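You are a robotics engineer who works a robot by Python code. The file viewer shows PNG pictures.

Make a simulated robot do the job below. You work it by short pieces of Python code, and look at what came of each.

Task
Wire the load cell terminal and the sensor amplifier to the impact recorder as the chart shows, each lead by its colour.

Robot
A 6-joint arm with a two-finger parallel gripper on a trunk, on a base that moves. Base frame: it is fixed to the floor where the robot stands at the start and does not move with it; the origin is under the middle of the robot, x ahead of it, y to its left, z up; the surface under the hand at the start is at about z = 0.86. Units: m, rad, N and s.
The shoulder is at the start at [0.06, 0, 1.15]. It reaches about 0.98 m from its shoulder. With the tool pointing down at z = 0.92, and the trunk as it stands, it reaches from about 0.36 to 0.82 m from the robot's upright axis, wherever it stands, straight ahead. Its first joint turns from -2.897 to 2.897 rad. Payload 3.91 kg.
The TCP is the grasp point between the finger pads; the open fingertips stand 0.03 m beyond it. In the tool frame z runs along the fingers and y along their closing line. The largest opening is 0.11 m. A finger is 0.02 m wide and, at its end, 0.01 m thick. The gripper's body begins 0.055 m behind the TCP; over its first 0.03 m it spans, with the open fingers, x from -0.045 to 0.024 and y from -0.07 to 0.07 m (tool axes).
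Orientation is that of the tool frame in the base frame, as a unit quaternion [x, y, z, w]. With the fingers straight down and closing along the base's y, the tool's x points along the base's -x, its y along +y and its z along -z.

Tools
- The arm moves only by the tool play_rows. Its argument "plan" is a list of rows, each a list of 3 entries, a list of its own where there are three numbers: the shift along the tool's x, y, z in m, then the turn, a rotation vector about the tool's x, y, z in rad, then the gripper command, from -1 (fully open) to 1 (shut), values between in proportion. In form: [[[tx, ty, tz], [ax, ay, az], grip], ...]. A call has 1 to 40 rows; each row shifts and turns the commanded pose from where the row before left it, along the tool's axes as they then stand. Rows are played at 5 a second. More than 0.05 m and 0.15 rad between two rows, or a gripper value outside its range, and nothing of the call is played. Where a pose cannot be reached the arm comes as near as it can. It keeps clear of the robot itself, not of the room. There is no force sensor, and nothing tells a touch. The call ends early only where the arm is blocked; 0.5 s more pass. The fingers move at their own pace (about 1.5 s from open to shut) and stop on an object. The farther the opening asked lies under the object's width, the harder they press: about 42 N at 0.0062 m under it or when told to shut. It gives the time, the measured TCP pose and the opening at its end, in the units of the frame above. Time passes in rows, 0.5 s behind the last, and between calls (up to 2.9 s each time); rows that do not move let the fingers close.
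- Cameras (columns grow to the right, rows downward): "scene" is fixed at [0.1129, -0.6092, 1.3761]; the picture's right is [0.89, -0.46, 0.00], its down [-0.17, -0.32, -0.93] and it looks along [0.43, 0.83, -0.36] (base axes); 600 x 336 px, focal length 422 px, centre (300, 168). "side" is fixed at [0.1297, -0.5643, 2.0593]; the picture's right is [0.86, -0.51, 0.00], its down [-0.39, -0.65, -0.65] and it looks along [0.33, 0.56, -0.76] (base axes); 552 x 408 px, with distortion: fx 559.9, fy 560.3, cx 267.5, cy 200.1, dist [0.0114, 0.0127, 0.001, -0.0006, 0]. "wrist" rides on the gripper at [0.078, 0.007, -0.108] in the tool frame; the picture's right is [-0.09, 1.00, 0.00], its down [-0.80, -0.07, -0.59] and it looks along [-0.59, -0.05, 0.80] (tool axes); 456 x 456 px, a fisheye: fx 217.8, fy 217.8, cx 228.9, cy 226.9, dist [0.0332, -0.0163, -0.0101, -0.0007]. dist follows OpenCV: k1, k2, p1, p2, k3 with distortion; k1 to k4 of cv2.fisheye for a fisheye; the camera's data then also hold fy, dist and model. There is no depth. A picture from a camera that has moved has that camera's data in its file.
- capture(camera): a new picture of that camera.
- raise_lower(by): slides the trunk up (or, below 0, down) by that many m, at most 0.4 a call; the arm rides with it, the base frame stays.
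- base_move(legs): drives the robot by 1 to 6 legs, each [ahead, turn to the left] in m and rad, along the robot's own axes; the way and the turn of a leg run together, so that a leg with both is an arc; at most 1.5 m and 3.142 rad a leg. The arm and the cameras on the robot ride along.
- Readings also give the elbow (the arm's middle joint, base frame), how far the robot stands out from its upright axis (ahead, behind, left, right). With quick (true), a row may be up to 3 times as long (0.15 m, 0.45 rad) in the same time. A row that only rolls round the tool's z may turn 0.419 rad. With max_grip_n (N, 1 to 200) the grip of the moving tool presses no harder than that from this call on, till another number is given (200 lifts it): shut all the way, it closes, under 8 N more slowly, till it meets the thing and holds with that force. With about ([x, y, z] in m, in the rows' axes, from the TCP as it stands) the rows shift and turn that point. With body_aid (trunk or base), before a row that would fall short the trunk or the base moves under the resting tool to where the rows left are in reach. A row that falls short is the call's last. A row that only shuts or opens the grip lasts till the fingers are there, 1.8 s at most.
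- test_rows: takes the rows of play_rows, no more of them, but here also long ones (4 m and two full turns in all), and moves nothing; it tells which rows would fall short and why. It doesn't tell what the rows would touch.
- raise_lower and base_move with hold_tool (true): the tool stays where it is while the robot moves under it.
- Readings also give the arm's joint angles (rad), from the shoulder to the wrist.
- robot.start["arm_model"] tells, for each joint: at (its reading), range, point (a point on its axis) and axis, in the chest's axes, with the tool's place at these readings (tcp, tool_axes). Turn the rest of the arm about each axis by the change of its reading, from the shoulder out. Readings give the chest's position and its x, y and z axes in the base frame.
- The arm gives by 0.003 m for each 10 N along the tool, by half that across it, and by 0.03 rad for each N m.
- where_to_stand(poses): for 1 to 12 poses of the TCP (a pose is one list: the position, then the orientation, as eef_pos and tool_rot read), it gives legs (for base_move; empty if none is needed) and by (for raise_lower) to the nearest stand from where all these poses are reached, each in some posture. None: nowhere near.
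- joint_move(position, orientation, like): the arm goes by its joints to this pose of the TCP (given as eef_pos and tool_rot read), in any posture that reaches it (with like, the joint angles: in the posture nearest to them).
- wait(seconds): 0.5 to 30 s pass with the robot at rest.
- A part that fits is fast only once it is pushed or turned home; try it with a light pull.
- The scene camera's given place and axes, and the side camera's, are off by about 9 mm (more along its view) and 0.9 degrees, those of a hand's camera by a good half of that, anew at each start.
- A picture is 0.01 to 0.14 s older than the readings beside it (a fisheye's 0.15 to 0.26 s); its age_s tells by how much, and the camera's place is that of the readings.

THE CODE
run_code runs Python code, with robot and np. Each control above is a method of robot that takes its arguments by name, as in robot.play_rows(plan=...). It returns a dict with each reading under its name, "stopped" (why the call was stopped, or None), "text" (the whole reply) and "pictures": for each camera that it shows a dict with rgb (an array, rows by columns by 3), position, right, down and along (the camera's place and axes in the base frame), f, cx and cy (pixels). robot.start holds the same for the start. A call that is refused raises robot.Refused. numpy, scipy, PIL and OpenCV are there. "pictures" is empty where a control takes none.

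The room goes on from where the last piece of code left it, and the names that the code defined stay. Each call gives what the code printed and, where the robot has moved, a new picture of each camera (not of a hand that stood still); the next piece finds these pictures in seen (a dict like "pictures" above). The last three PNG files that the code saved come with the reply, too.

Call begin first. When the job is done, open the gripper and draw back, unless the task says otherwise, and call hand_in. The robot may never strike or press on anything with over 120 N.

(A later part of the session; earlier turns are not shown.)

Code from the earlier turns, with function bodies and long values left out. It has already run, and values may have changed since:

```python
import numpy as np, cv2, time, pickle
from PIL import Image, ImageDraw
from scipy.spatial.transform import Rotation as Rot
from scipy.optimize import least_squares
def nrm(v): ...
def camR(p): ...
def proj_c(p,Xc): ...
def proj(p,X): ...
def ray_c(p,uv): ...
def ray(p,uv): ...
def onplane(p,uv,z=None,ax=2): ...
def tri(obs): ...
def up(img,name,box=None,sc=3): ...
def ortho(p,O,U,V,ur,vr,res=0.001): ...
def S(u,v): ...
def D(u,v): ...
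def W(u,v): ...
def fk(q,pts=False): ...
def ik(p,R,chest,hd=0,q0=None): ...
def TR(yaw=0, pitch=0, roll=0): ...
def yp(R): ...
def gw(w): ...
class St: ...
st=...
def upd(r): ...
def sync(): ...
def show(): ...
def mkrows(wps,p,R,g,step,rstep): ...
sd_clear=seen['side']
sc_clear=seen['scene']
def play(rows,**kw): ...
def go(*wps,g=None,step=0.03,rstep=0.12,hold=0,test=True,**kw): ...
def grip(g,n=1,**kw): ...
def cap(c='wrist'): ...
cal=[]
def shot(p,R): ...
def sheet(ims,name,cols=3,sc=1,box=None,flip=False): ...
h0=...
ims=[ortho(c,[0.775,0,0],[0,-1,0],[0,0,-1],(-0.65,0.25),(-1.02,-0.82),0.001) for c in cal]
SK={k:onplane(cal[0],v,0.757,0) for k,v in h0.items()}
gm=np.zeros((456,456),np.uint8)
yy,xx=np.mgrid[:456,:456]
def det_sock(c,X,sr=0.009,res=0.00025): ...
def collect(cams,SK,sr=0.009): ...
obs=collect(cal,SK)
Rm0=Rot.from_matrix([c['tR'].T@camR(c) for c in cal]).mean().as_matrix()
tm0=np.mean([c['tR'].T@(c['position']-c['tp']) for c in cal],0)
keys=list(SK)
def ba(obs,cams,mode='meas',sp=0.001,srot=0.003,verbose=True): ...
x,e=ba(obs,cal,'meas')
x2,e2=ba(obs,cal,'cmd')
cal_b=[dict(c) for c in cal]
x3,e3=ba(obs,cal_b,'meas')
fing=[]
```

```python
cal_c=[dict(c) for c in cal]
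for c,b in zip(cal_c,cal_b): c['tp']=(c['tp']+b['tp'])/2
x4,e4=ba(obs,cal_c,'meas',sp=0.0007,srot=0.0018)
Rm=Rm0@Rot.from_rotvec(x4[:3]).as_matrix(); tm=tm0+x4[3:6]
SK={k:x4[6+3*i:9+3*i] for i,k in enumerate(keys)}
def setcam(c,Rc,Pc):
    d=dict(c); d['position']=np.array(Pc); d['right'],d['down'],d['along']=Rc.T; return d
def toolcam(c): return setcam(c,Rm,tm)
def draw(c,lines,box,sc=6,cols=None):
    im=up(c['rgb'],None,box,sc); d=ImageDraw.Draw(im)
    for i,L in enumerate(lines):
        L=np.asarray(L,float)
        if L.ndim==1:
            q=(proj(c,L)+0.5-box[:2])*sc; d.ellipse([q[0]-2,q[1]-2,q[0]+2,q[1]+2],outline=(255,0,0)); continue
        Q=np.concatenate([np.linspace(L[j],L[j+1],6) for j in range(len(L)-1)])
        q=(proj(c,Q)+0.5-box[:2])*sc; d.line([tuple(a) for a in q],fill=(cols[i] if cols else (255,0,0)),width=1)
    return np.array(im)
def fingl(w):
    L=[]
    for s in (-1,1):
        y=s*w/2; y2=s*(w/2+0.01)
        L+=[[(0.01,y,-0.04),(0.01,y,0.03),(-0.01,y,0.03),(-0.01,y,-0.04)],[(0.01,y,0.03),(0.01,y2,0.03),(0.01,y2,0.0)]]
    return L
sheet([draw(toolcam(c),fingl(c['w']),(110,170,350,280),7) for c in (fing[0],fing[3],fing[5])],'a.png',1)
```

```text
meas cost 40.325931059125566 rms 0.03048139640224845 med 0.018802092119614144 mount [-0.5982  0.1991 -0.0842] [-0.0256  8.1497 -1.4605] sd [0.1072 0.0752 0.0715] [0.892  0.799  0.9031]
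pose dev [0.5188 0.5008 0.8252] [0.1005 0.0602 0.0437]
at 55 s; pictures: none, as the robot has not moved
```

View /workdir/runs/start0/a.png

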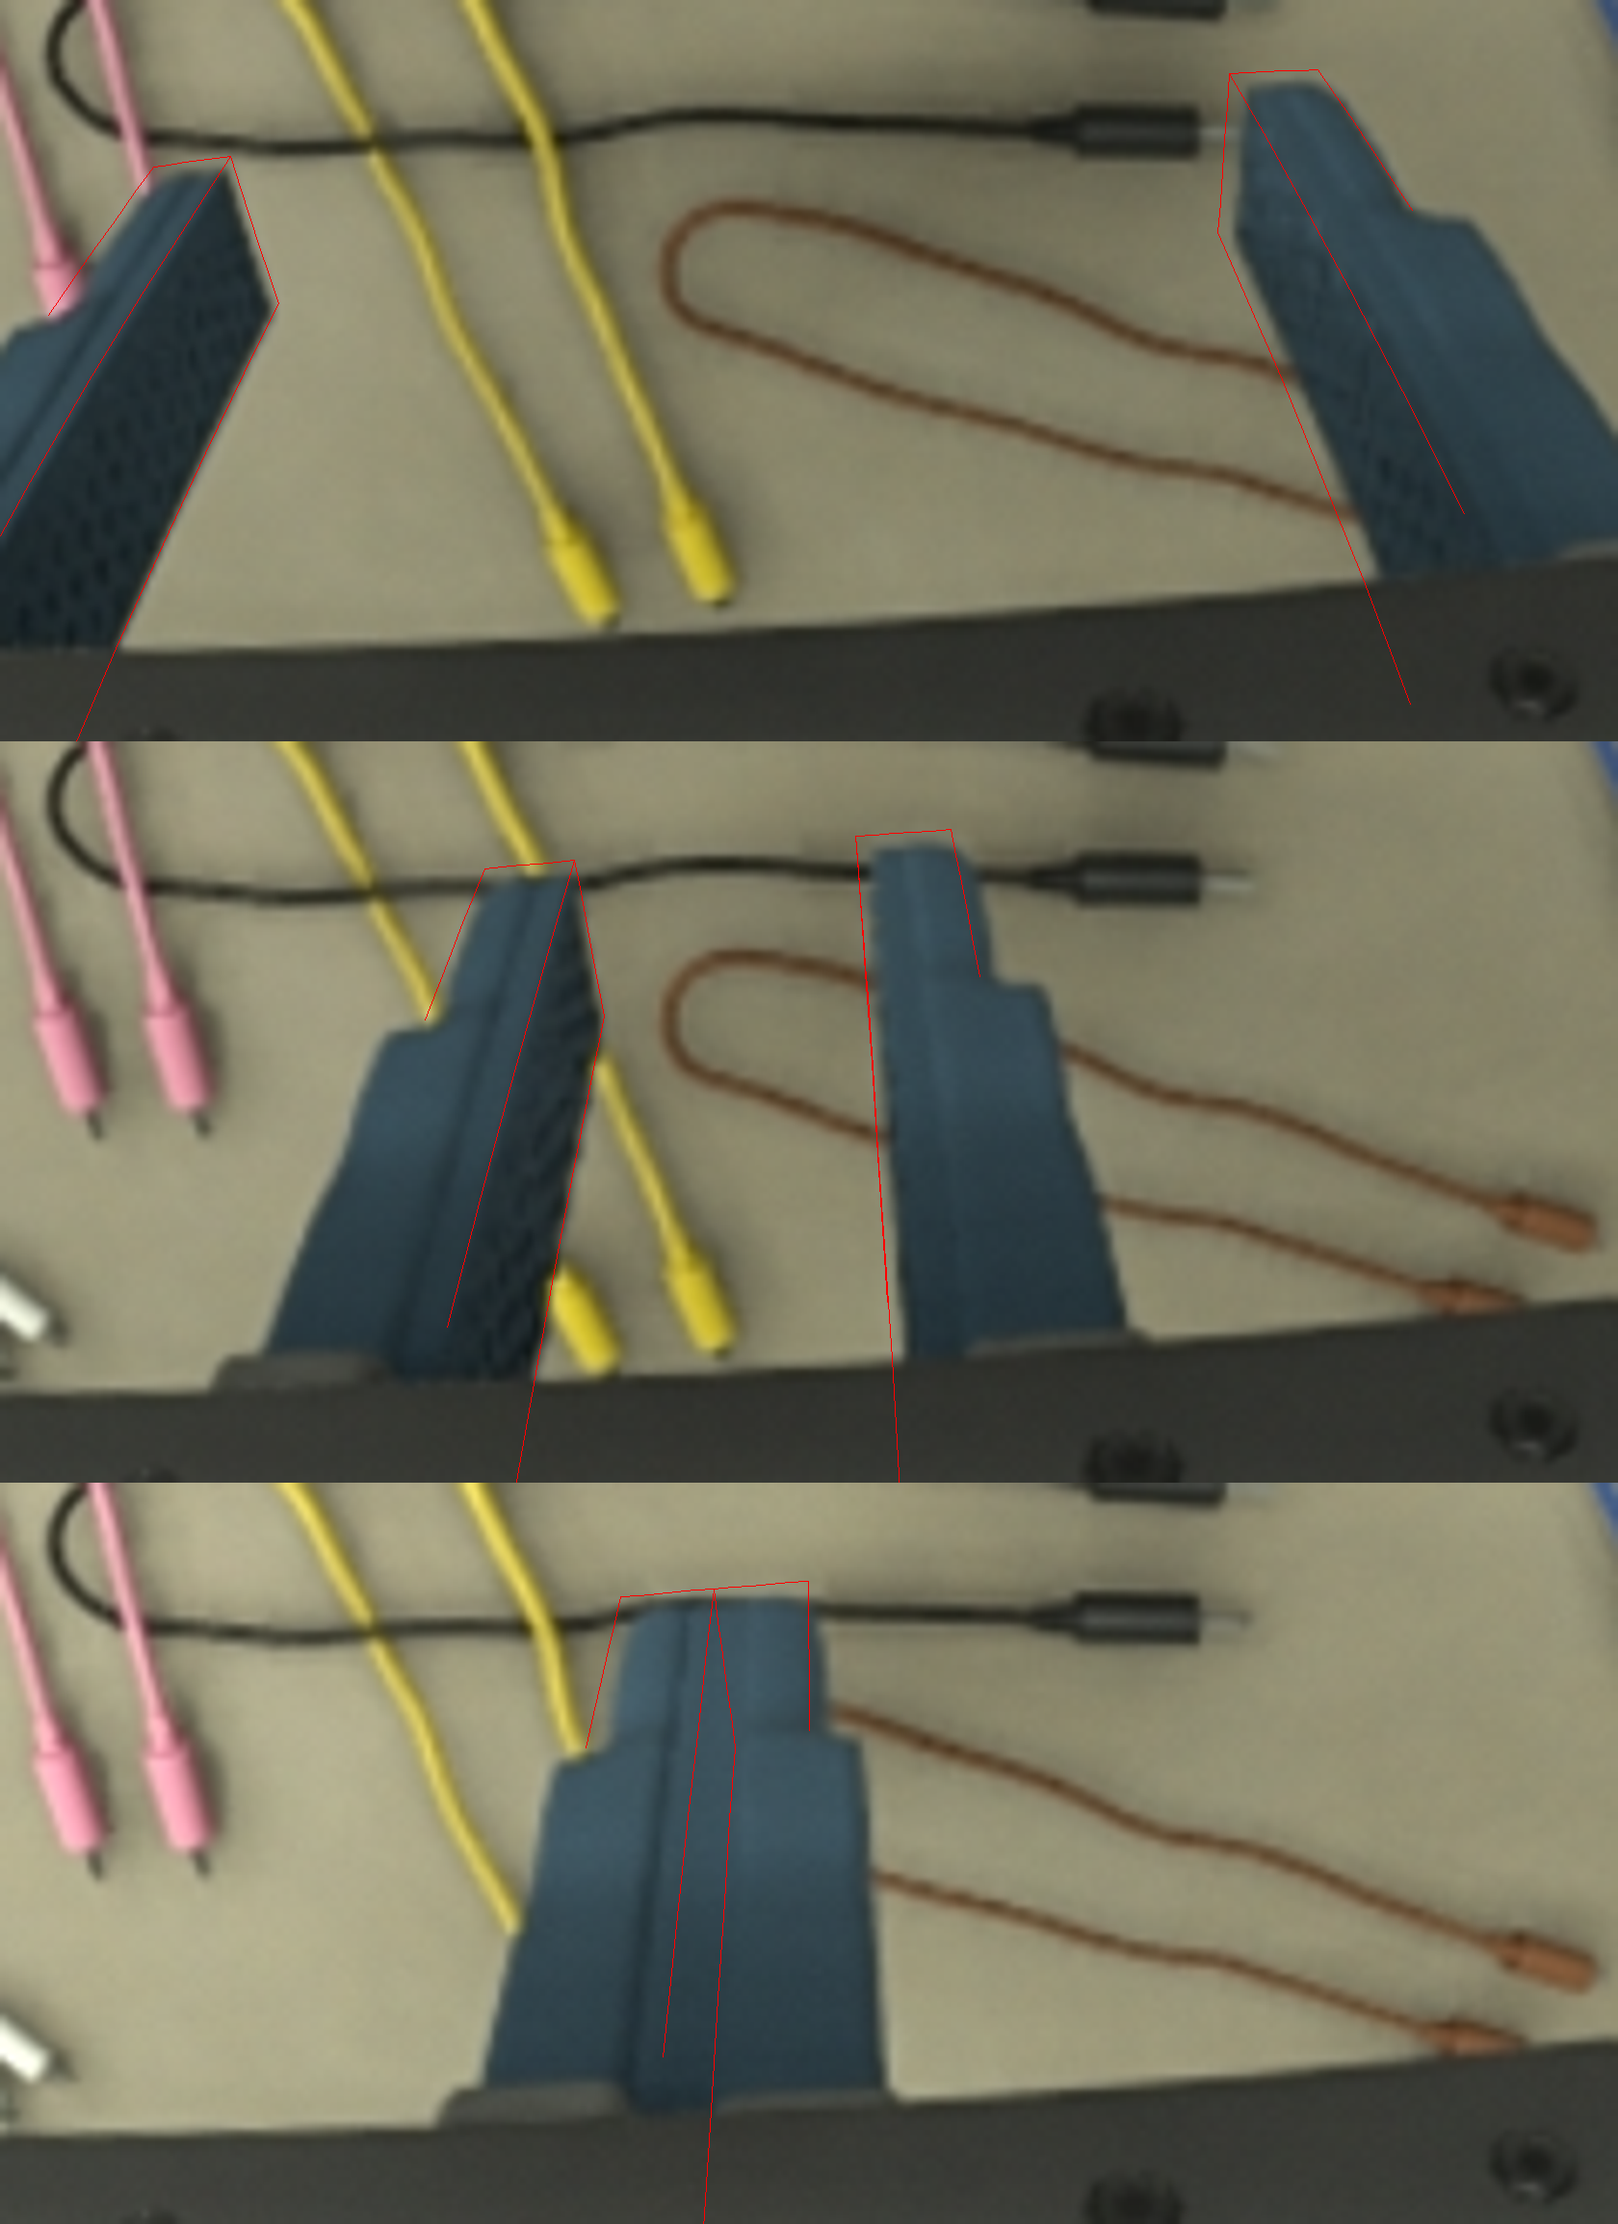

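```python
def ba2(obs,cams,sp=0.0007,srot=0.0018):
    N=len(cams); I=np.array([o[0] for o in obs]); K=np.array([keys.index(o[1]) for o in obs]); UV=np.array([o[2] for o in obs])
    TRs=np.array([camR(c)@Rm0.T for c in cams]); TP=np.array([c['tp'] for c in cams])
    def un(x):
        Rm=Rm0@Rot.from_rotvec(x[:3]).as_matrix(); tm=tm0+x[3:6]; X=x[6:66].reshape(20,3); d=x[66:].reshape(N,6)
        Rt=Rot.from_rotvec(d[:,3:]).as_matrix()@TRs; Pt=TP+d[:,:3]
        return Rm,tm,X,d,Rt@Rm,Pt+Rt@tm
    def f(x):
        Rm,tm,X,d,Rc,Pc=un(x)
        Xc=np.einsum('nji,nj->ni',Rc[I],X[K]-Pc[I])
        e=(proj_c(cams[0],Xc)-UV)/0.05
        return np.r_[e.ravel(),(d[:,:3]/sp).ravel(),(d[:,3:]/srot).ravel(),x[:3]/0.01,x[3:6]/0.004,(tm[1]-0.0143)/0.0003]
    x0=np.r_[np.zeros(6),np.array([SK[k] for k in keys]).ravel(),np.zeros(6*N)]
    r=least_squares(f,x0,loss='soft_l1',f_scale=2,x_scale=0.001); return un(r.x)
Rm,tm,X_,d_,Rc_,Pc_=ba2(obs,cal_c)
SK={k:X_[i] for i,k in enumerate(keys)}
print(tm,Rm); 
for k in keys: print(k,SK[k])
calr=[setcam(c,Rc_[i],Pc_[i]) for i,c in enumerate(cal)]
ims=[ortho(calr[i],[0.757,0.2,0],[0,-1,0],[0,0,-1],(-0.15,0.15),(-0.93,-0.84),0.0002) for i in (2,7,16)]
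sheet(ims,'a.png',1,1)
ims=[ortho(calr[i],[0.54,0.27,0.868],[0,1,0],[1,0,0],(-0.05,0.05),(-0.02,0.05),0.0002) for i in (0,1,9,10,15,16)]
sheet(ims,'b.png',3,1)
ims=[ortho(calr[i],[0.69,0.14,0.868],[0,1,0],[1,0,0],(-0.05,0.05),(-0.04,0.04),0.0002) for i in (0,2,3,7,8,9)]
sheet(ims,'c.png',3,1)
```

```text
[ 0.0775  0.0144 -0.1102] [[-0.085  -0.7947 -0.601 ]
 [ 0.9964 -0.0689 -0.0498]
 [-0.0019 -0.6031  0.7977]]
CH5 [0.7576 0.328  0.9038]
CH6 [0.7577 0.2739 0.9038]
CH7 [0.7578 0.2199 0.9038]
CH8 [0.7578 0.1659 0.9038]
CH1 [0.7575 0.328  0.9589]
CH2 [0.7575 0.274  0.9589]
CH3 [0.7577 0.2199 0.9588]
CH4 [0.7578 0.1659 0.9589]
SYNC [0.758  0.0678 0.9038]
TRIG [0.7579 0.0679 0.9589]
D [0.7574 0.4531 0.9038]
C [0.7573 0.5331 0.9038]
B [0.7573 0.4531 0.9589]
A [0.7572 0.5332 0.9589]
X [ 0.7581 -0.0572  0.9038]
Y [ 0.7581 -0.1072  0.9039]
Z [ 0.7583 -0.1573  0.9038]
MIC [ 0.7579 -0.0572  0.9589]
GATE [ 0.7581 -0.1072  0.9589]
CAM [ 0.7582 -0.1572  0.9589]
at 55 s; pictures: a.png, b.png, c.png
```

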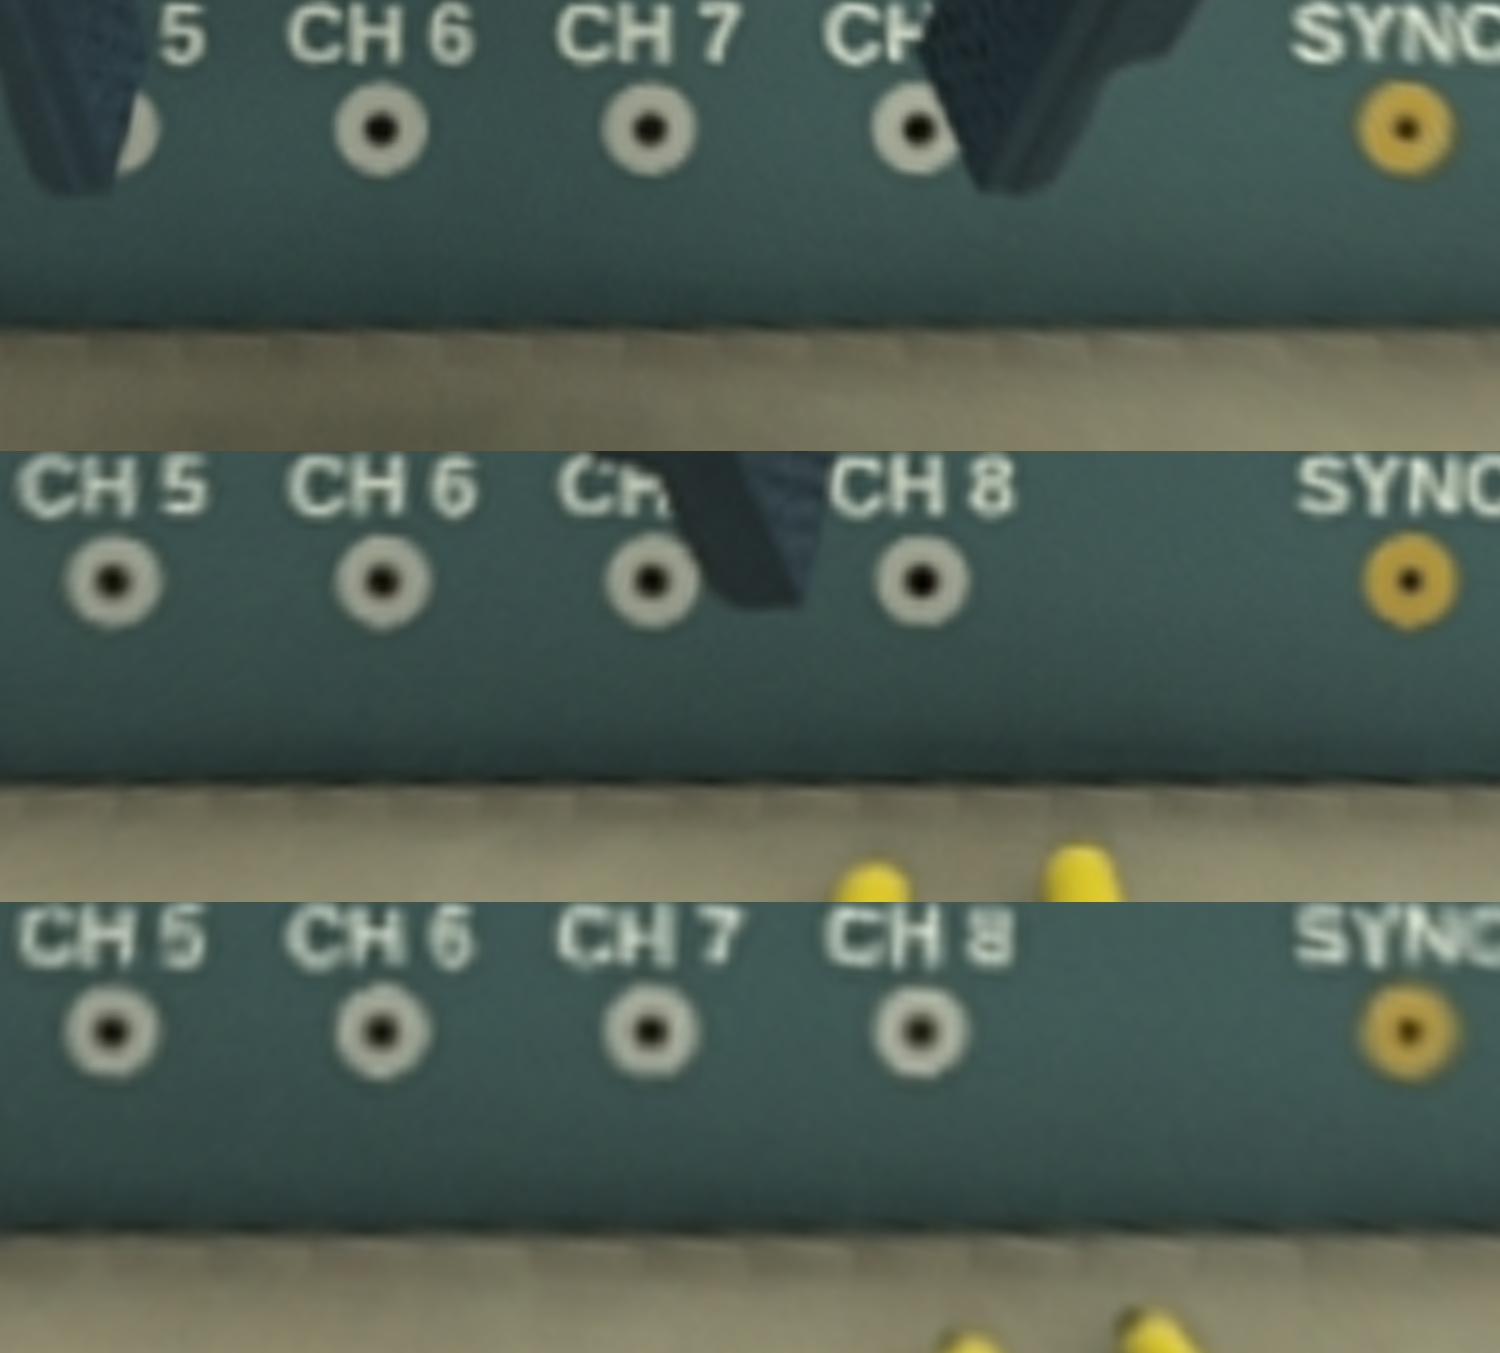

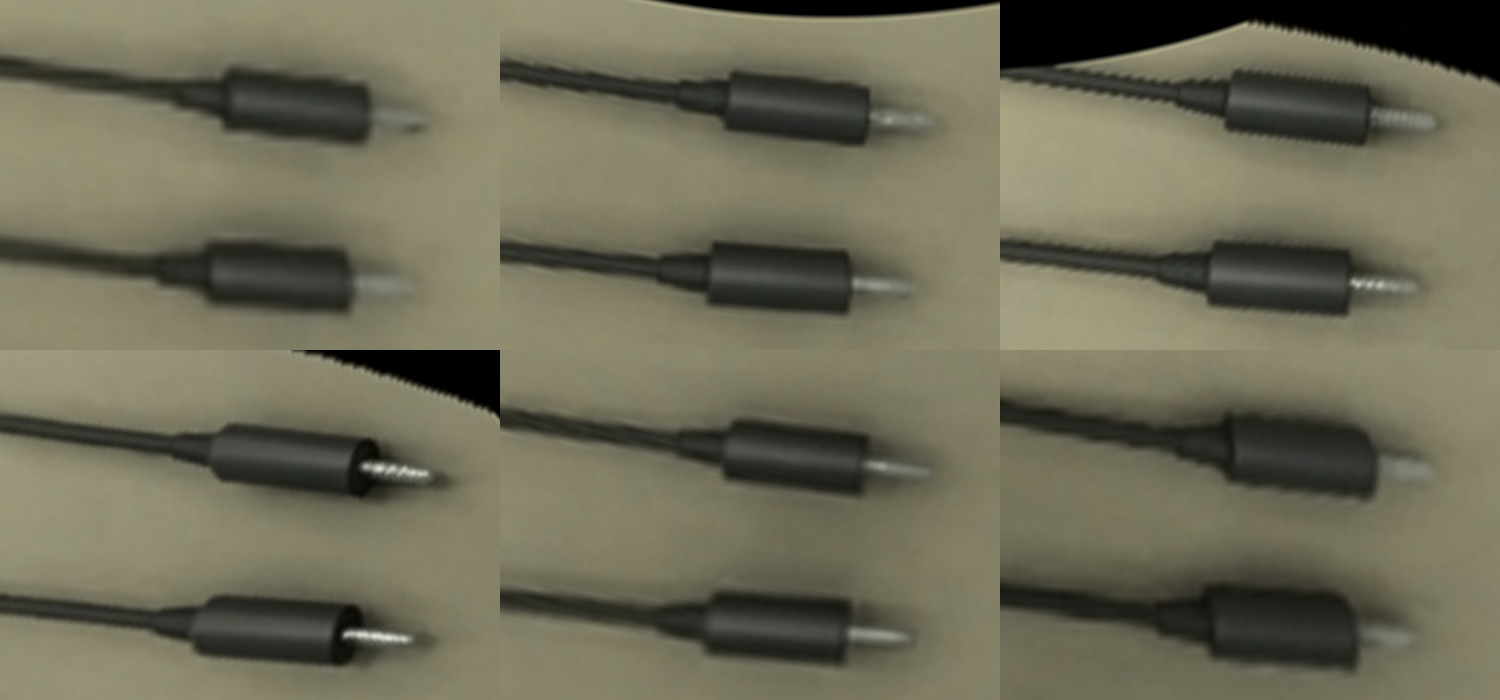

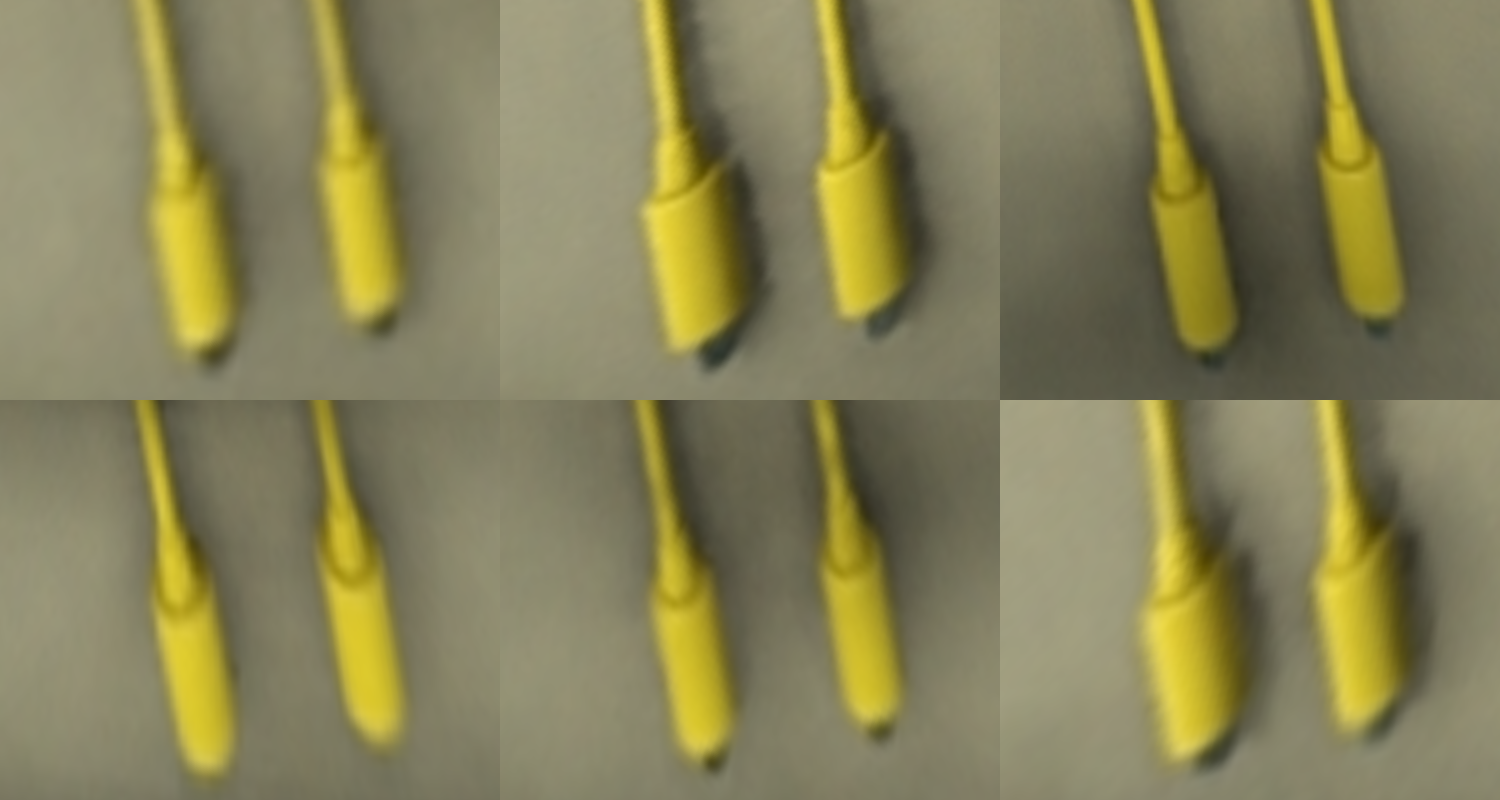

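```python
lib4=r'''
from scipy.ndimage import map_coordinates
LB,RB=0.028,0.006
def contour(C,F,a,L=None,r=None,ns=12,nc=9):
    # silhouette points of a cylinder as seen from C: (point, outward helper point, tag)
    L=LB if L is None else L; r=RB if r is None else r
    v=C-F; vp=v-(v@a)*a; d=np.linalg.norm(vp); e1=vp/d; e2=np.cross(a,e1); ph=np.arccos(min(r/d,0.99))
    P=[];T=[];tag=[]
    for s in (1,-1):
        n=e1*np.cos(ph)+s*e2*np.sin(ph)
        for t in np.linspace(0.08,0.92,ns): P.append(F-a*L*t+r*n); T.append(a); tag.append(0 if s>0 else 1)
    for end,G,sg in ((2,F,1),(3,F-a*L,-1)):
        vis=sg*((C-G)@a)>0
        angs=np.linspace(ph,2*np.pi-ph,nc+2)[1:-1] if vis else np.linspace(-ph,ph,nc+2)[1:-1]
        for t in angs:
            P.append(G+r*(e1*np.cos(t)+e2*np.sin(t))); T.append(-e1*np.sin(t)+e2*np.cos(t)); tag.append(end)
    return np.array(P),np.array(T),np.array(tag)
def segdist(q,A,B):
    d=B-A; t=np.clip((q-A)@d/(d@d+1e-9),0,1); return np.linalg.norm(q-A-t[:,None]*d,axis=1)
def finger_occ(c,P):
    # is the world point hidden by fingers or the gripper body
    Rc=camR(c); Pt=(P-c['position'])@Rc@Rm.T+tm; w=c['w']
    occ=np.zeros(len(P),bool)
    for t in np.linspace(0.0,0.6,90):
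        Q=Pt+(tm-Pt)*t; ay=abs(Q[:,1])
        occ|=(abs(Q[:,0])<0.011)&(Q[:,2]<0.031)&(ay>w/2-0.0003)&(ay<w/2+np.where(Q[:,2]<0.004,0.018,0.0112))
    d=Pt-tm; occ|=(-d[:,0]/np.maximum(d[:,2],1e-3)>0.96)&(abs(d[:,1])<d[:,2]*1.6)
    return occ
def near_finger(c,q,m=1.3):
    # pixel distance test against finger silhouettes
    key='_fm'
    if key not in c:
        M=np.zeros((456*2,456*2),np.uint8); tc=setcam(c,Rm,tm); w=c['w']
        for s in (-1,1):
            for (z0,z1,th) in ((0.003,0.030,0.0105),(-0.025,0.003,0.0165),(-0.055,-0.025,0.018)):
                V=np.array([(x,s*y,z) for x in np.linspace(-0.01,0.01,3) for y in (w/2,w/2+th) for z in (z0,z1)])
                cv2.fillConvexPoly(M,cv2.convexHull(np.round((proj(tc,V)+0.25)*2*16).astype(np.int32)),1,shift=4)
        cv2.fillPoly(M,[np.array([(0,912),(0,640),(120,570),(156,524),(300,528),(450,521),(600,511),(702,502),(760,600),(912,640),(912,912)],np.int32)],1)
        yy,xx=np.mgrid[:912,:912]; M[np.hypot(xx/2-228.9,yy/2-226.9)>232]=1
        c[key]=cv2.distanceTransform(1-M,cv2.DIST_L2,3)/2
    return map_coordinates(c[key],[(q[:,1]+0.25)*2,(q[:,0]+0.25)*2],order=1,cval=0)<m
def edges(c,F,a,sr,L=None,r=None,inhand=False):
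    P,T,tag=contour(c['position'],F,a,L,r); L=LB if L is None else L
    q=proj(c,P); t=proj(c,P+T*1e-4)-q; t/=np.linalg.norm(t,axis=1,keepdims=True); n=np.stack([t[:,1],-t[:,0]],1)
    cen=proj(c,F-a*L/2); n*=np.sign(((q-cen)*n).sum(1))[:,None]
    px=218/np.linalg.norm(F-c['position'])
    ok=(segdist(q,proj(c,F-a*L),proj(c,F-a*(L+0.03)))>0.0035*px+0.5)|(tag!=3)
    ok&=(segdist(q,proj(c,F),proj(c,F+a*0.016))>0.0025*px)|(tag!=2)|(((c['position']-F)@a)<0)
    if c.get('model')=='fisheye':
        nf=near_finger(c,q)
        if inhand:
            # points behind the fingers' near face are in plain view
            Pt=(P-c['position'])@camR(c)@Rm.T+tm
            ok&=~nf
        else: ok&=~nf
    s=np.arange(-sr-0.6,sr+0.61,0.1); Q=q[:,None,:]+s[None,:,None]*n[:,None,:]
    if '_sp' not in c:
        from scipy.ndimage import spline_filter
        c['_sp']=[spline_filter(c['rgb'][...,k].astype(float),3) for k in range(3)]
    V=np.stack([map_coordinates(c['_sp'][k],[Q[...,1],Q[...,0]],order=3,prefilter=False,mode='nearest') for k in range(3)],-1)
    G=np.linalg.norm(V[:,10:]-V[:,:-10],axis=2); sm=s[5:-5]
    i=(G*np.exp(-0.5*(sm/(sr*1.3))**2)).argmax(1)
    for _ in range(8):
        i=np.clip(i,1,len(sm)-2); ar=np.arange(len(i)); i=i+(G[ar,i+1]>G[ar,i])*1-((G[ar,i-1]>G[ar,i])&(G[ar,i+1]<=G[ar,i]))*1
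    ok&=(i>0)&(i<len(sm)-1); i=np.clip(i,0,len(sm)-1); g=G[np.arange(len(i)),i]
    ok&=g>10
    return q+n*sm[i][:,None],n,ok,np.minimum(g/40,1)
def fitcyl(cams,fun,x0,prior=None,srs=(4,3,2,1.5,1.5),inhand=False):
    x=np.array(x0,float)
    for sr in srs:
        E=[edges(c,*fun(x)[:2],sr,*fun(x)[2:],inhand=inhand) for c in cams]
        def f(x):
            o=[]
            for c,(e,n,ok,w) in zip(cams,E):
                P,_,_=contour(c['position'],*fun(x)); o.append((((proj(c,P)-e)*n).sum(1)*w)[ok]/0.25)
            if prior is not None: o.append(prior(x))
            return np.concatenate(o)
        r=least_squares(f,x,loss='cauchy',f_scale=max(1,sr-1),x_scale='jac'); x=r.x
    sd=np.sqrt(np.diag(np.linalg.pinv(r.jac.T@r.jac)))
    return x,dict(n=sum(e[2].sum() for e in E),med=float(np.median(abs(r.fun))*0.25),sd=sd,E=E)
def axis(yaw,el=0): return np.array([np.cos(yaw)*np.cos(el),np.sin(yaw)*np.cos(el),np.sin(el)])
def cyl_lines(c,F,a,pin=0.0145,rp=0.002):
    e1=nrm(np.cross(a,[0.01,0.02,1])); e2=np.cross(a,e1); t=np.linspace(0,2*np.pi,17)[:,None]; ci=np.cos(t)*e1+np.sin(t)*e2
    P,_,tag=contour(c['position'],F,a)
    return [F+RB*ci,F-a*LB+RB*ci,P[tag==0],P[tag==1],np.array([F,F+a*pin]),F+a*pin]
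def around(c,X,h=30):
    u,v=proj(c,X); return (int(u-h),int(v-h),int(u-h)+2*h,int(v-h)+2*h)
'''
open('lib4.py','w').write(lib4); exec(lib4)
def full(x): return x[:3],axis(x[3],x[4]),x[5],x[6]
res={}
for nm,g,ids in [('k1',[0.5435,0.2935,0.869,1.48,0,0.028,0.006],(0,1,9,10,15,16)),('k2',[0.577,0.29,0.869,1.48,0,0.028,0.006],(0,1,9,10,15,16)),('y1',[0.712,0.181-0.02,0.869,0.14,0,0.028,0.006],(0,2,3,7,8,9)),('y2',[0.717,0.131,0.869,0.14,0,0.028,0.006],(0,2,3,7,8,9))]:
    if nm=='k1': g[:2]=[0.52+115*0.0002,0.22+370*0.0002]
    if nm=='k2': g[:2]=[0.52+283*0.0002,0.22+350*0.0002]
    if nm=='y1': g[:2]=[0.65+290*0.0002,0.09+373*0.0002]
    if nm=='y2': g[:2]=[0.65+322*0.0002,0.09+206*0.0002]
    x_,inf=fitcyl([calr[i] for i in ids],full,g,srs=(2,2,1.5,1.5)); res[nm]=x_
    print(nm,x_,inf['n'],inf['med'],inf['sd'])
sheet([draw(calr[i],cyl_lines(calr[i],*full(res[nm])[:2]),around(calr[i],res[nm][:3],30),8) for nm,i in [('k1',1),('k1',10),('k1',15),('y1',2),('y1',3),('y1',7)]],'a.png',3)
```

```text
k1 [ 0.5437  0.293   0.8659  1.4426 -0.0349  0.0276  0.006 ] 200 0.19183772385165512 [0.0001 0.0001 0.0004 0.0072 0.0201 0.0001 0.    ]
k2 [ 0.5773  0.2894  0.8664  1.4808 -0.0307  0.0274  0.006 ] 216 0.19291587171602043 [0.0002 0.0001 0.0004 0.0112 0.0204 0.0001 0.    ]
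y1 [ 0.7081  0.1642  0.8676  0.1619 -0.029   0.0276  0.0055] 220 0.18169689914293685 [0.0002 0.0001 0.0002 0.0059 0.012  0.0004 0.    ]
y2 [0.7147 0.1309 0.8679 0.2108 0.0007 0.0267 0.0051] 206 0.17386452246950312 [0.0002 0.0001 0.0002 0.0087 0.0156 0.0003 0.0001]
at 55 s; pictures: a.png
```

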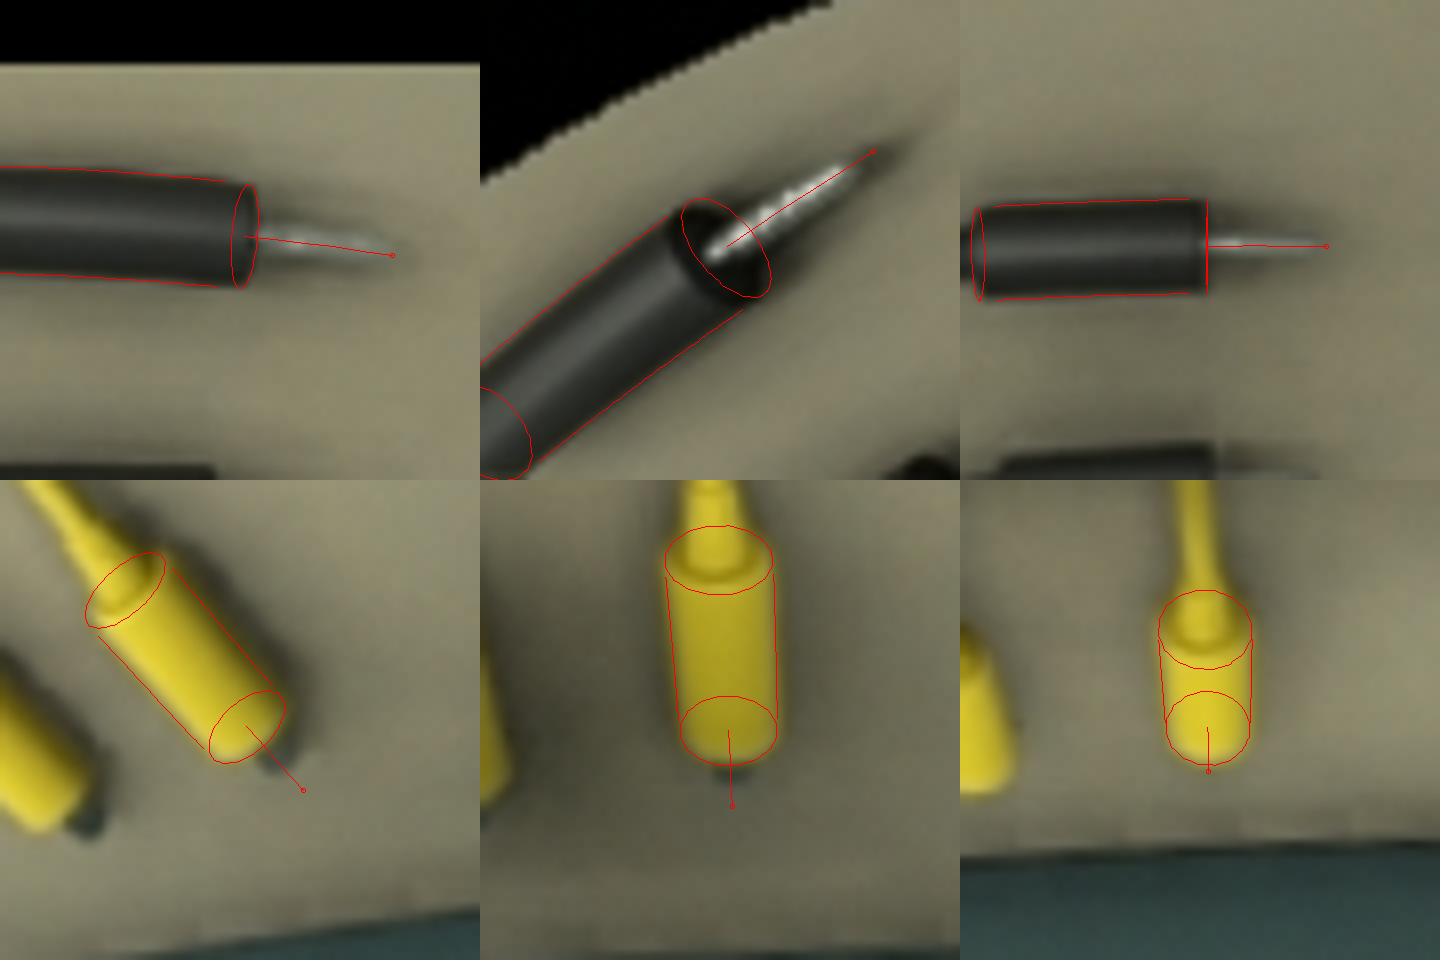

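```python
ZT=0.862; ZP=0.868
def tool_of(c):
    Rt=camR(c)@Rm.T; return c['position']-Rt@tm,Rt
def fixc(c):
    Rt=camR(c)@Rm0.T; tp=(c['tp']+c['position']-Rt@tm0)/2
    return setcam(c,Rt@Rm,tp+Rt@tm)
def locate(c,verbose=False,skip=()):
    c=fixc(c); tp,Rt=tool_of(c); ob=[]
    for k,X in SK.items():
        if k in skip or k in done: continue
        if np.linalg.norm(X-c['position'])>0.45 or (X-c['position'])[0]<0.05: continue
        q=proj(c,X+np.array([[0,0,0],[0,.008,0],[0,-.008,0],[0,0,.008],[0,0,-.008]]))
        if q.min()<3 or q.max()>452 or near_finger(c,q,0.5).any(): continue
        d=det_sock(c,X,0.004)
        if d and d[1]>0.88: ob.append((k,d[0]))
    c['ns']=len(ob)
    if not ob: return c
    X=np.array([SK[k] for k,_ in ob]); UV=np.array([u for _,u in ob])
    def mk(x):
        R=Rot.from_rotvec(x[3:]).as_matrix()@Rt; return R@Rm,tp+x[:3]+R@tm
    def f(x):
        Rc,Pc=mk(x); return np.r_[((proj_c(c,(X-Pc)@Rc)-UV)/0.07).ravel(),x[:3]/0.0008,x[3:]/0.002]
    r=least_squares(f,np.zeros(6),loss='soft_l1',f_scale=2,x_scale=0.001)
    if verbose: print('  locate n',len(ob),'d',(r.x[:3]*1000).round(1),np.degrees(r.x[3:]).round(2),'res',(abs(r.fun[:-6]).max()*0.07).round(2))
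    o=setcam(c,*mk(r.x)); o['ob']=ob; return o
done=set()
def look(v=False): return locate(cap(),v)
def topmap(c,name=None,xr=(0.33,0.79),yr=(-0.27,0.66),res=0.0005,z=0.866,grid=0.05):
    im=Image.fromarray(ortho(c,[0,0,z],[0,-1,0],[-1,0,0],(-yr[1],-yr[0]),(-xr[1],-xr[0]),res)); d=ImageDraw.Draw(im)
    for y in np.arange(np.ceil(yr[0]/grid)*grid,yr[1],grid):
        u=(yr[1]-y)/res; d.text((u+2,im.height-12),'%.2f'%y,fill=(255,255,255)); d.line([(u,im.height-8),(u,im.height)],fill=(255,255,255))
        for x in np.arange(np.ceil(xr[0]/grid)*grid,xr[1],grid):
            v=(xr[1]-x)/res; d.line([(u-2,v),(u+2,v)],fill=(0,255,255)); d.line([(u,v-2),(u,v+2)],fill=(0,255,255))
    for x in np.arange(np.ceil(xr[0]/grid)*grid,xr[1],grid): d.text((2,(xr[1]-x)/res-5),'%.2f'%x,fill=(255,255,255))
    if name: im.save(name)
    return np.array(im)
go(([0.56,0.2,1.16],TR(0,-12)),g=-1,hold=2); c=look(True); topmap(c,'a.png'); surv0=c
# fixed cameras
def calfix(p,init):
    ob=[]
    for k,uv in init.items(): ob.append((SK[k],uv))
    def mk(x): return setcam(p,camR(p)@Rot.from_rotvec(x[3:]).as_matrix(),p['position']+x[:3])
    for it in range(3):
        X=np.array([o[0] for o in ob]);UV=np.array([o[1] for o in ob])
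        r=least_squares(lambda x:np.r_[((proj(mk(x),X)-UV)/0.2).ravel(),x[:3]/0.009,x[3:]/0.016],np.zeros(6),loss='soft_l1'); q=mk(r.x); ob=[]
        for k,Xk in SK.items():
            d=det_sock(q,Xk,0.005)
            if d and d[1]>0.6: ob.append((Xk,d[0]))
    print(len(ob),r.x,np.median(abs(r.fun))*0.2); return q
SD=calfix(sd_clear,{'SYNC':D(615,707),'TRIG':D(623,665),'CH8':D(549,630),'CH7':D(514,590),'X':D(708,813),'Z':D(789,907),'A':D(338,351),'D':D(381,436)})
SC=calfix(sc_clear,{'SYNC':S(479,816),'TRIG':S(487,732),'CH8':S(376,752),'CH7':S(326,721),'X':S(637,913),'Z':S(791,1009),'A':S(99,518),'D':S(148,610)})
def side():
    d=dict(SD); d.pop('_sp',None); d['rgb']=robot.capture(camera='side')['pictures']['side']['rgb']; return d
def scene():
    d=dict(SC); d.pop('_sp',None); d['rgb']=robot.capture(camera='scene')['pictures']['scene']['rgb']; return d
topmap(SD,'b.png',res=0.0007)
```

```text
13 [ 0.0013  0.0035 -0.0082  0.0003 -0.0049 -0.0028] 0.05548317794338686
20 [ 0.0002 -0.0011  0.006   0.0147 -0.0042  0.0004] 0.03080133543909369
at 56 s; pictures: scene, wrist, side, a.png, b.png
```

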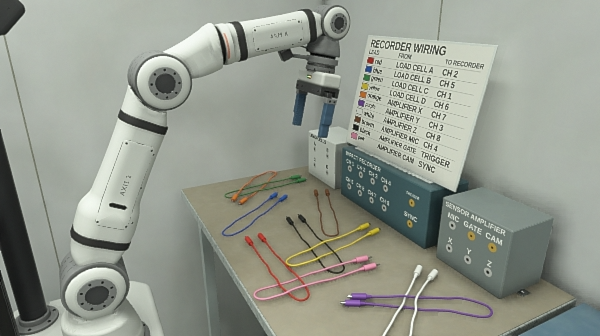

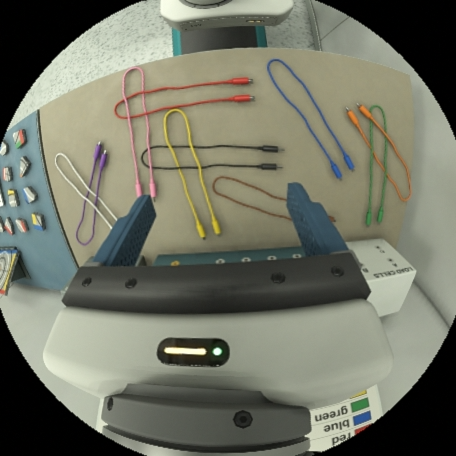

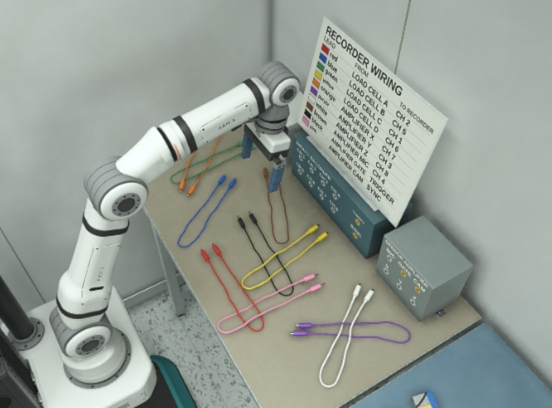

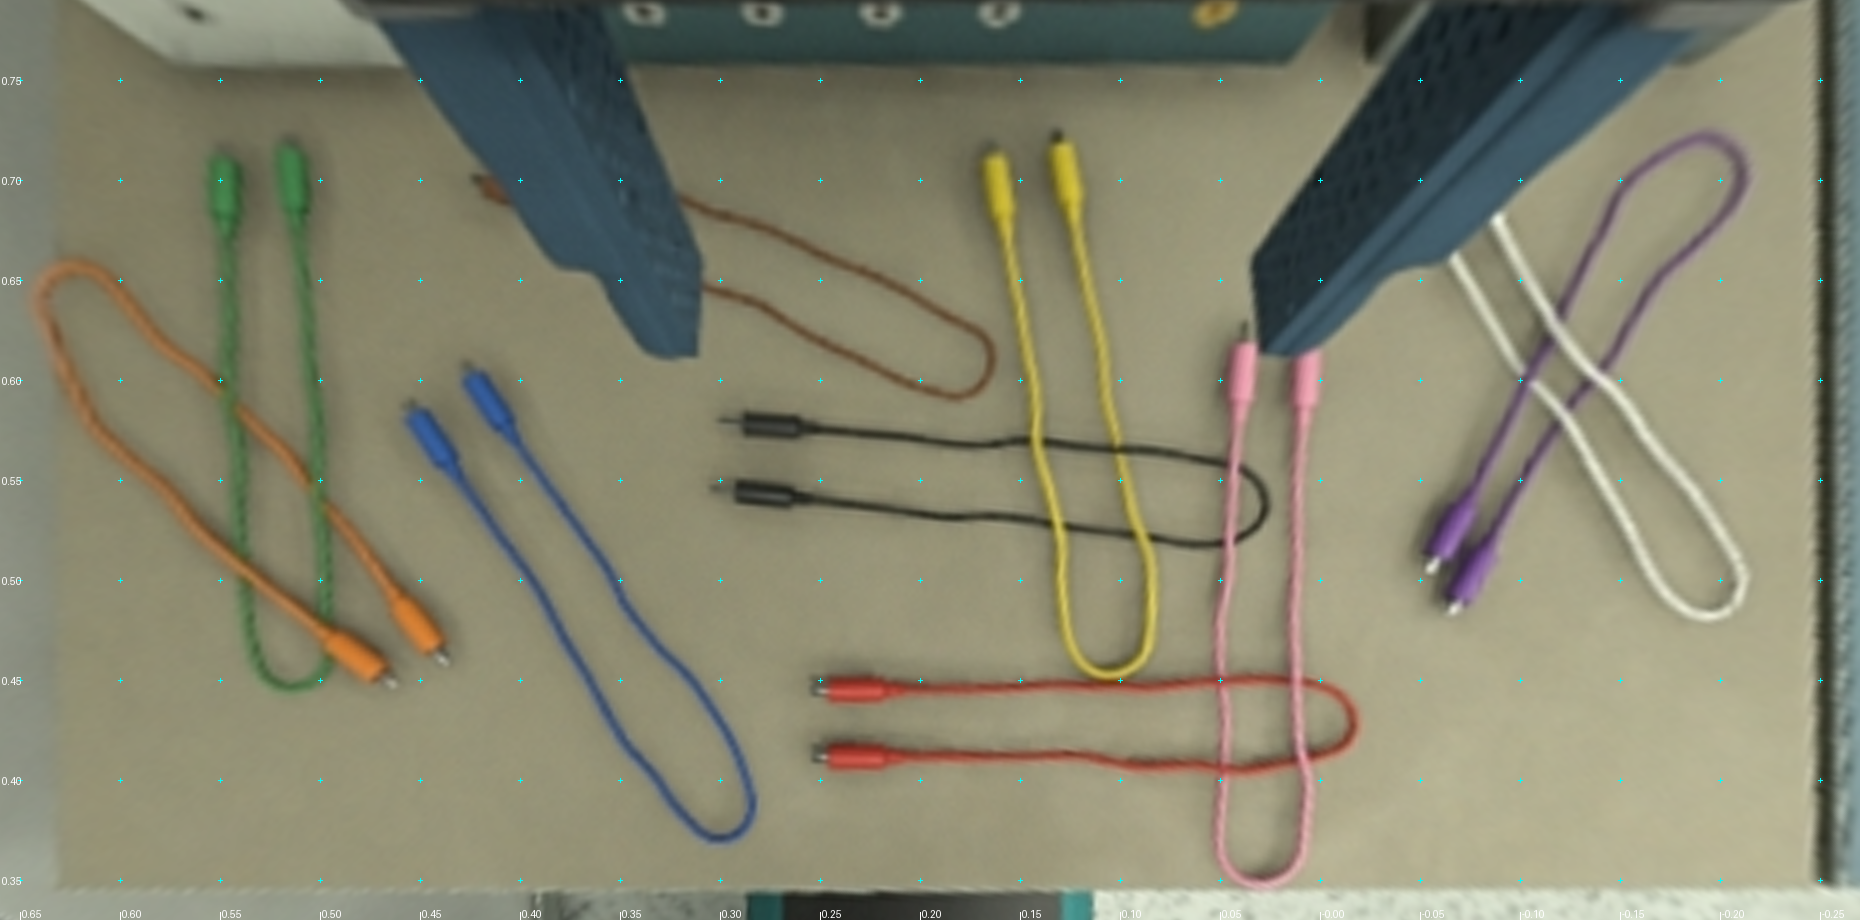

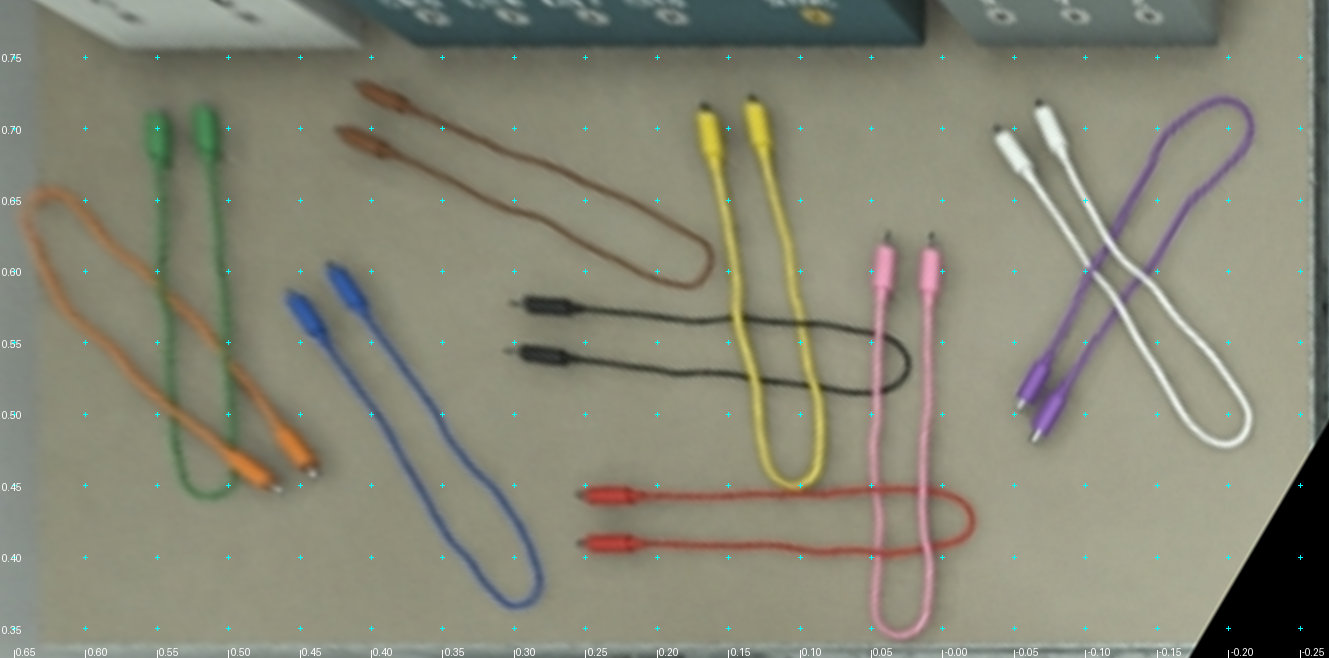

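```python
lib5=r'''
TH=25.0
def grasp_pose(F,yaw,clear=0.0008,back=0.0235,th=None,zt=None):
    R=TR(np.degrees(yaw),TH if th is None else th); corner=np.r_[F[:2]-axis(yaw)[:2]*back,(ZT if zt is None else zt)+clear]
    return corner-R@np.array([0.01,0,0.03]),R
off=St(); off.p=np.array([0,0.0005,0.003]); off.R=np.eye(3)
def learn(c,k=1.0):
    tp,Rt=tool_of(c); off.p=off.p*(1-k)+k*(c['cp']-tp); off.R=Rot.from_rotvec(Rot.from_matrix(off.R).as_rotvec()*(1-k)+k*Rot.from_matrix(c['cR']@Rt.T).as_rotvec()).as_matrix()
def mv(*wps,**kw):
    return go(*[(np.asarray(w[0])+off.p,None if w[1] is None else off.R@w[1])+tuple(w[2:]) for w in wps],**kw)
def here(): return st.cp-off.p, off.R.T@st.cR
def fit_lying(cams,F,yaw,srs=(4,3,2,1.5,1.5),z=None):
    z=ZP if z is None else z
    fun=lambda x:(np.array([x[0],x[1],z]),axis(x[2]))
    x0=np.array([F[0],F[1],yaw])
    x,inf=fitcyl(cams,fun,x0,prior=lambda x:(x-x0)/[0.01,0.01,0.3],srs=srs)
    return fun(x)[0],x[2],inf
def view(c,F=None,a=None,h=45,sc=8,X=None,extra=[]):
    X=(F-a*0.012) if X is None else X
    L=(cyl_lines(c,F,a,pin=PIN) if F is not None else [])+extra
    return np.ascontiguousarray(draw(c,L,around(c,X,h),sc)[::-1,::-1])
PIN=0.010
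def hover(F,yaw,h=0.035,w=0.026,via=None,**kw):
    F=np.array([F[0],F[1],ZP]); p,R=grasp_pose(F,yaw,**kw)
    mv(*(via or []),(p+[0,0,h],R),g=gw(w),hold=2)
    c=look(True); learn(c)
    F2,y2,inf=fit_lying([c],F,yaw)
    print('plug',F2,np.degrees(y2).round(1),'n',inf['n'],'med',round(inf['med'],2),'shift',((F2-F)*1000).round(1))
    return c,F2,y2
'''
open('lib5.py','w').write(lib5); exec(lib5)
c,F,yaw=hover([0.711,0.548],0.0,h=0.04,via=[([0.62,0.5,1.03],TR(0,25))])
show()
sheet([view(c,F,axis(yaw)),view(c,X=F-axis(yaw)*0.012)],'a.png',2)
```

```text
locate n 9 d [ 1.7 -0.8 -1.2] [ 0.04 -0.02 -0.04] res 0.04
plug [0.7059 0.5491 0.868 ] 0.8 n 36 med 0.09 shift [-5.1  1.1  0. ]
t 60.1 p [0.6851 0.5459 0.9327] ypr [-0.25 24.71 -0.06] w 0.0264 q [-0.609, 0.656, 0.0, 1.22, -0.305, 0.927, 0.752] cmd-meas [-1.2  2.6  4.5]
at 60 s; pictures: scene, wrist, side, a.png
```

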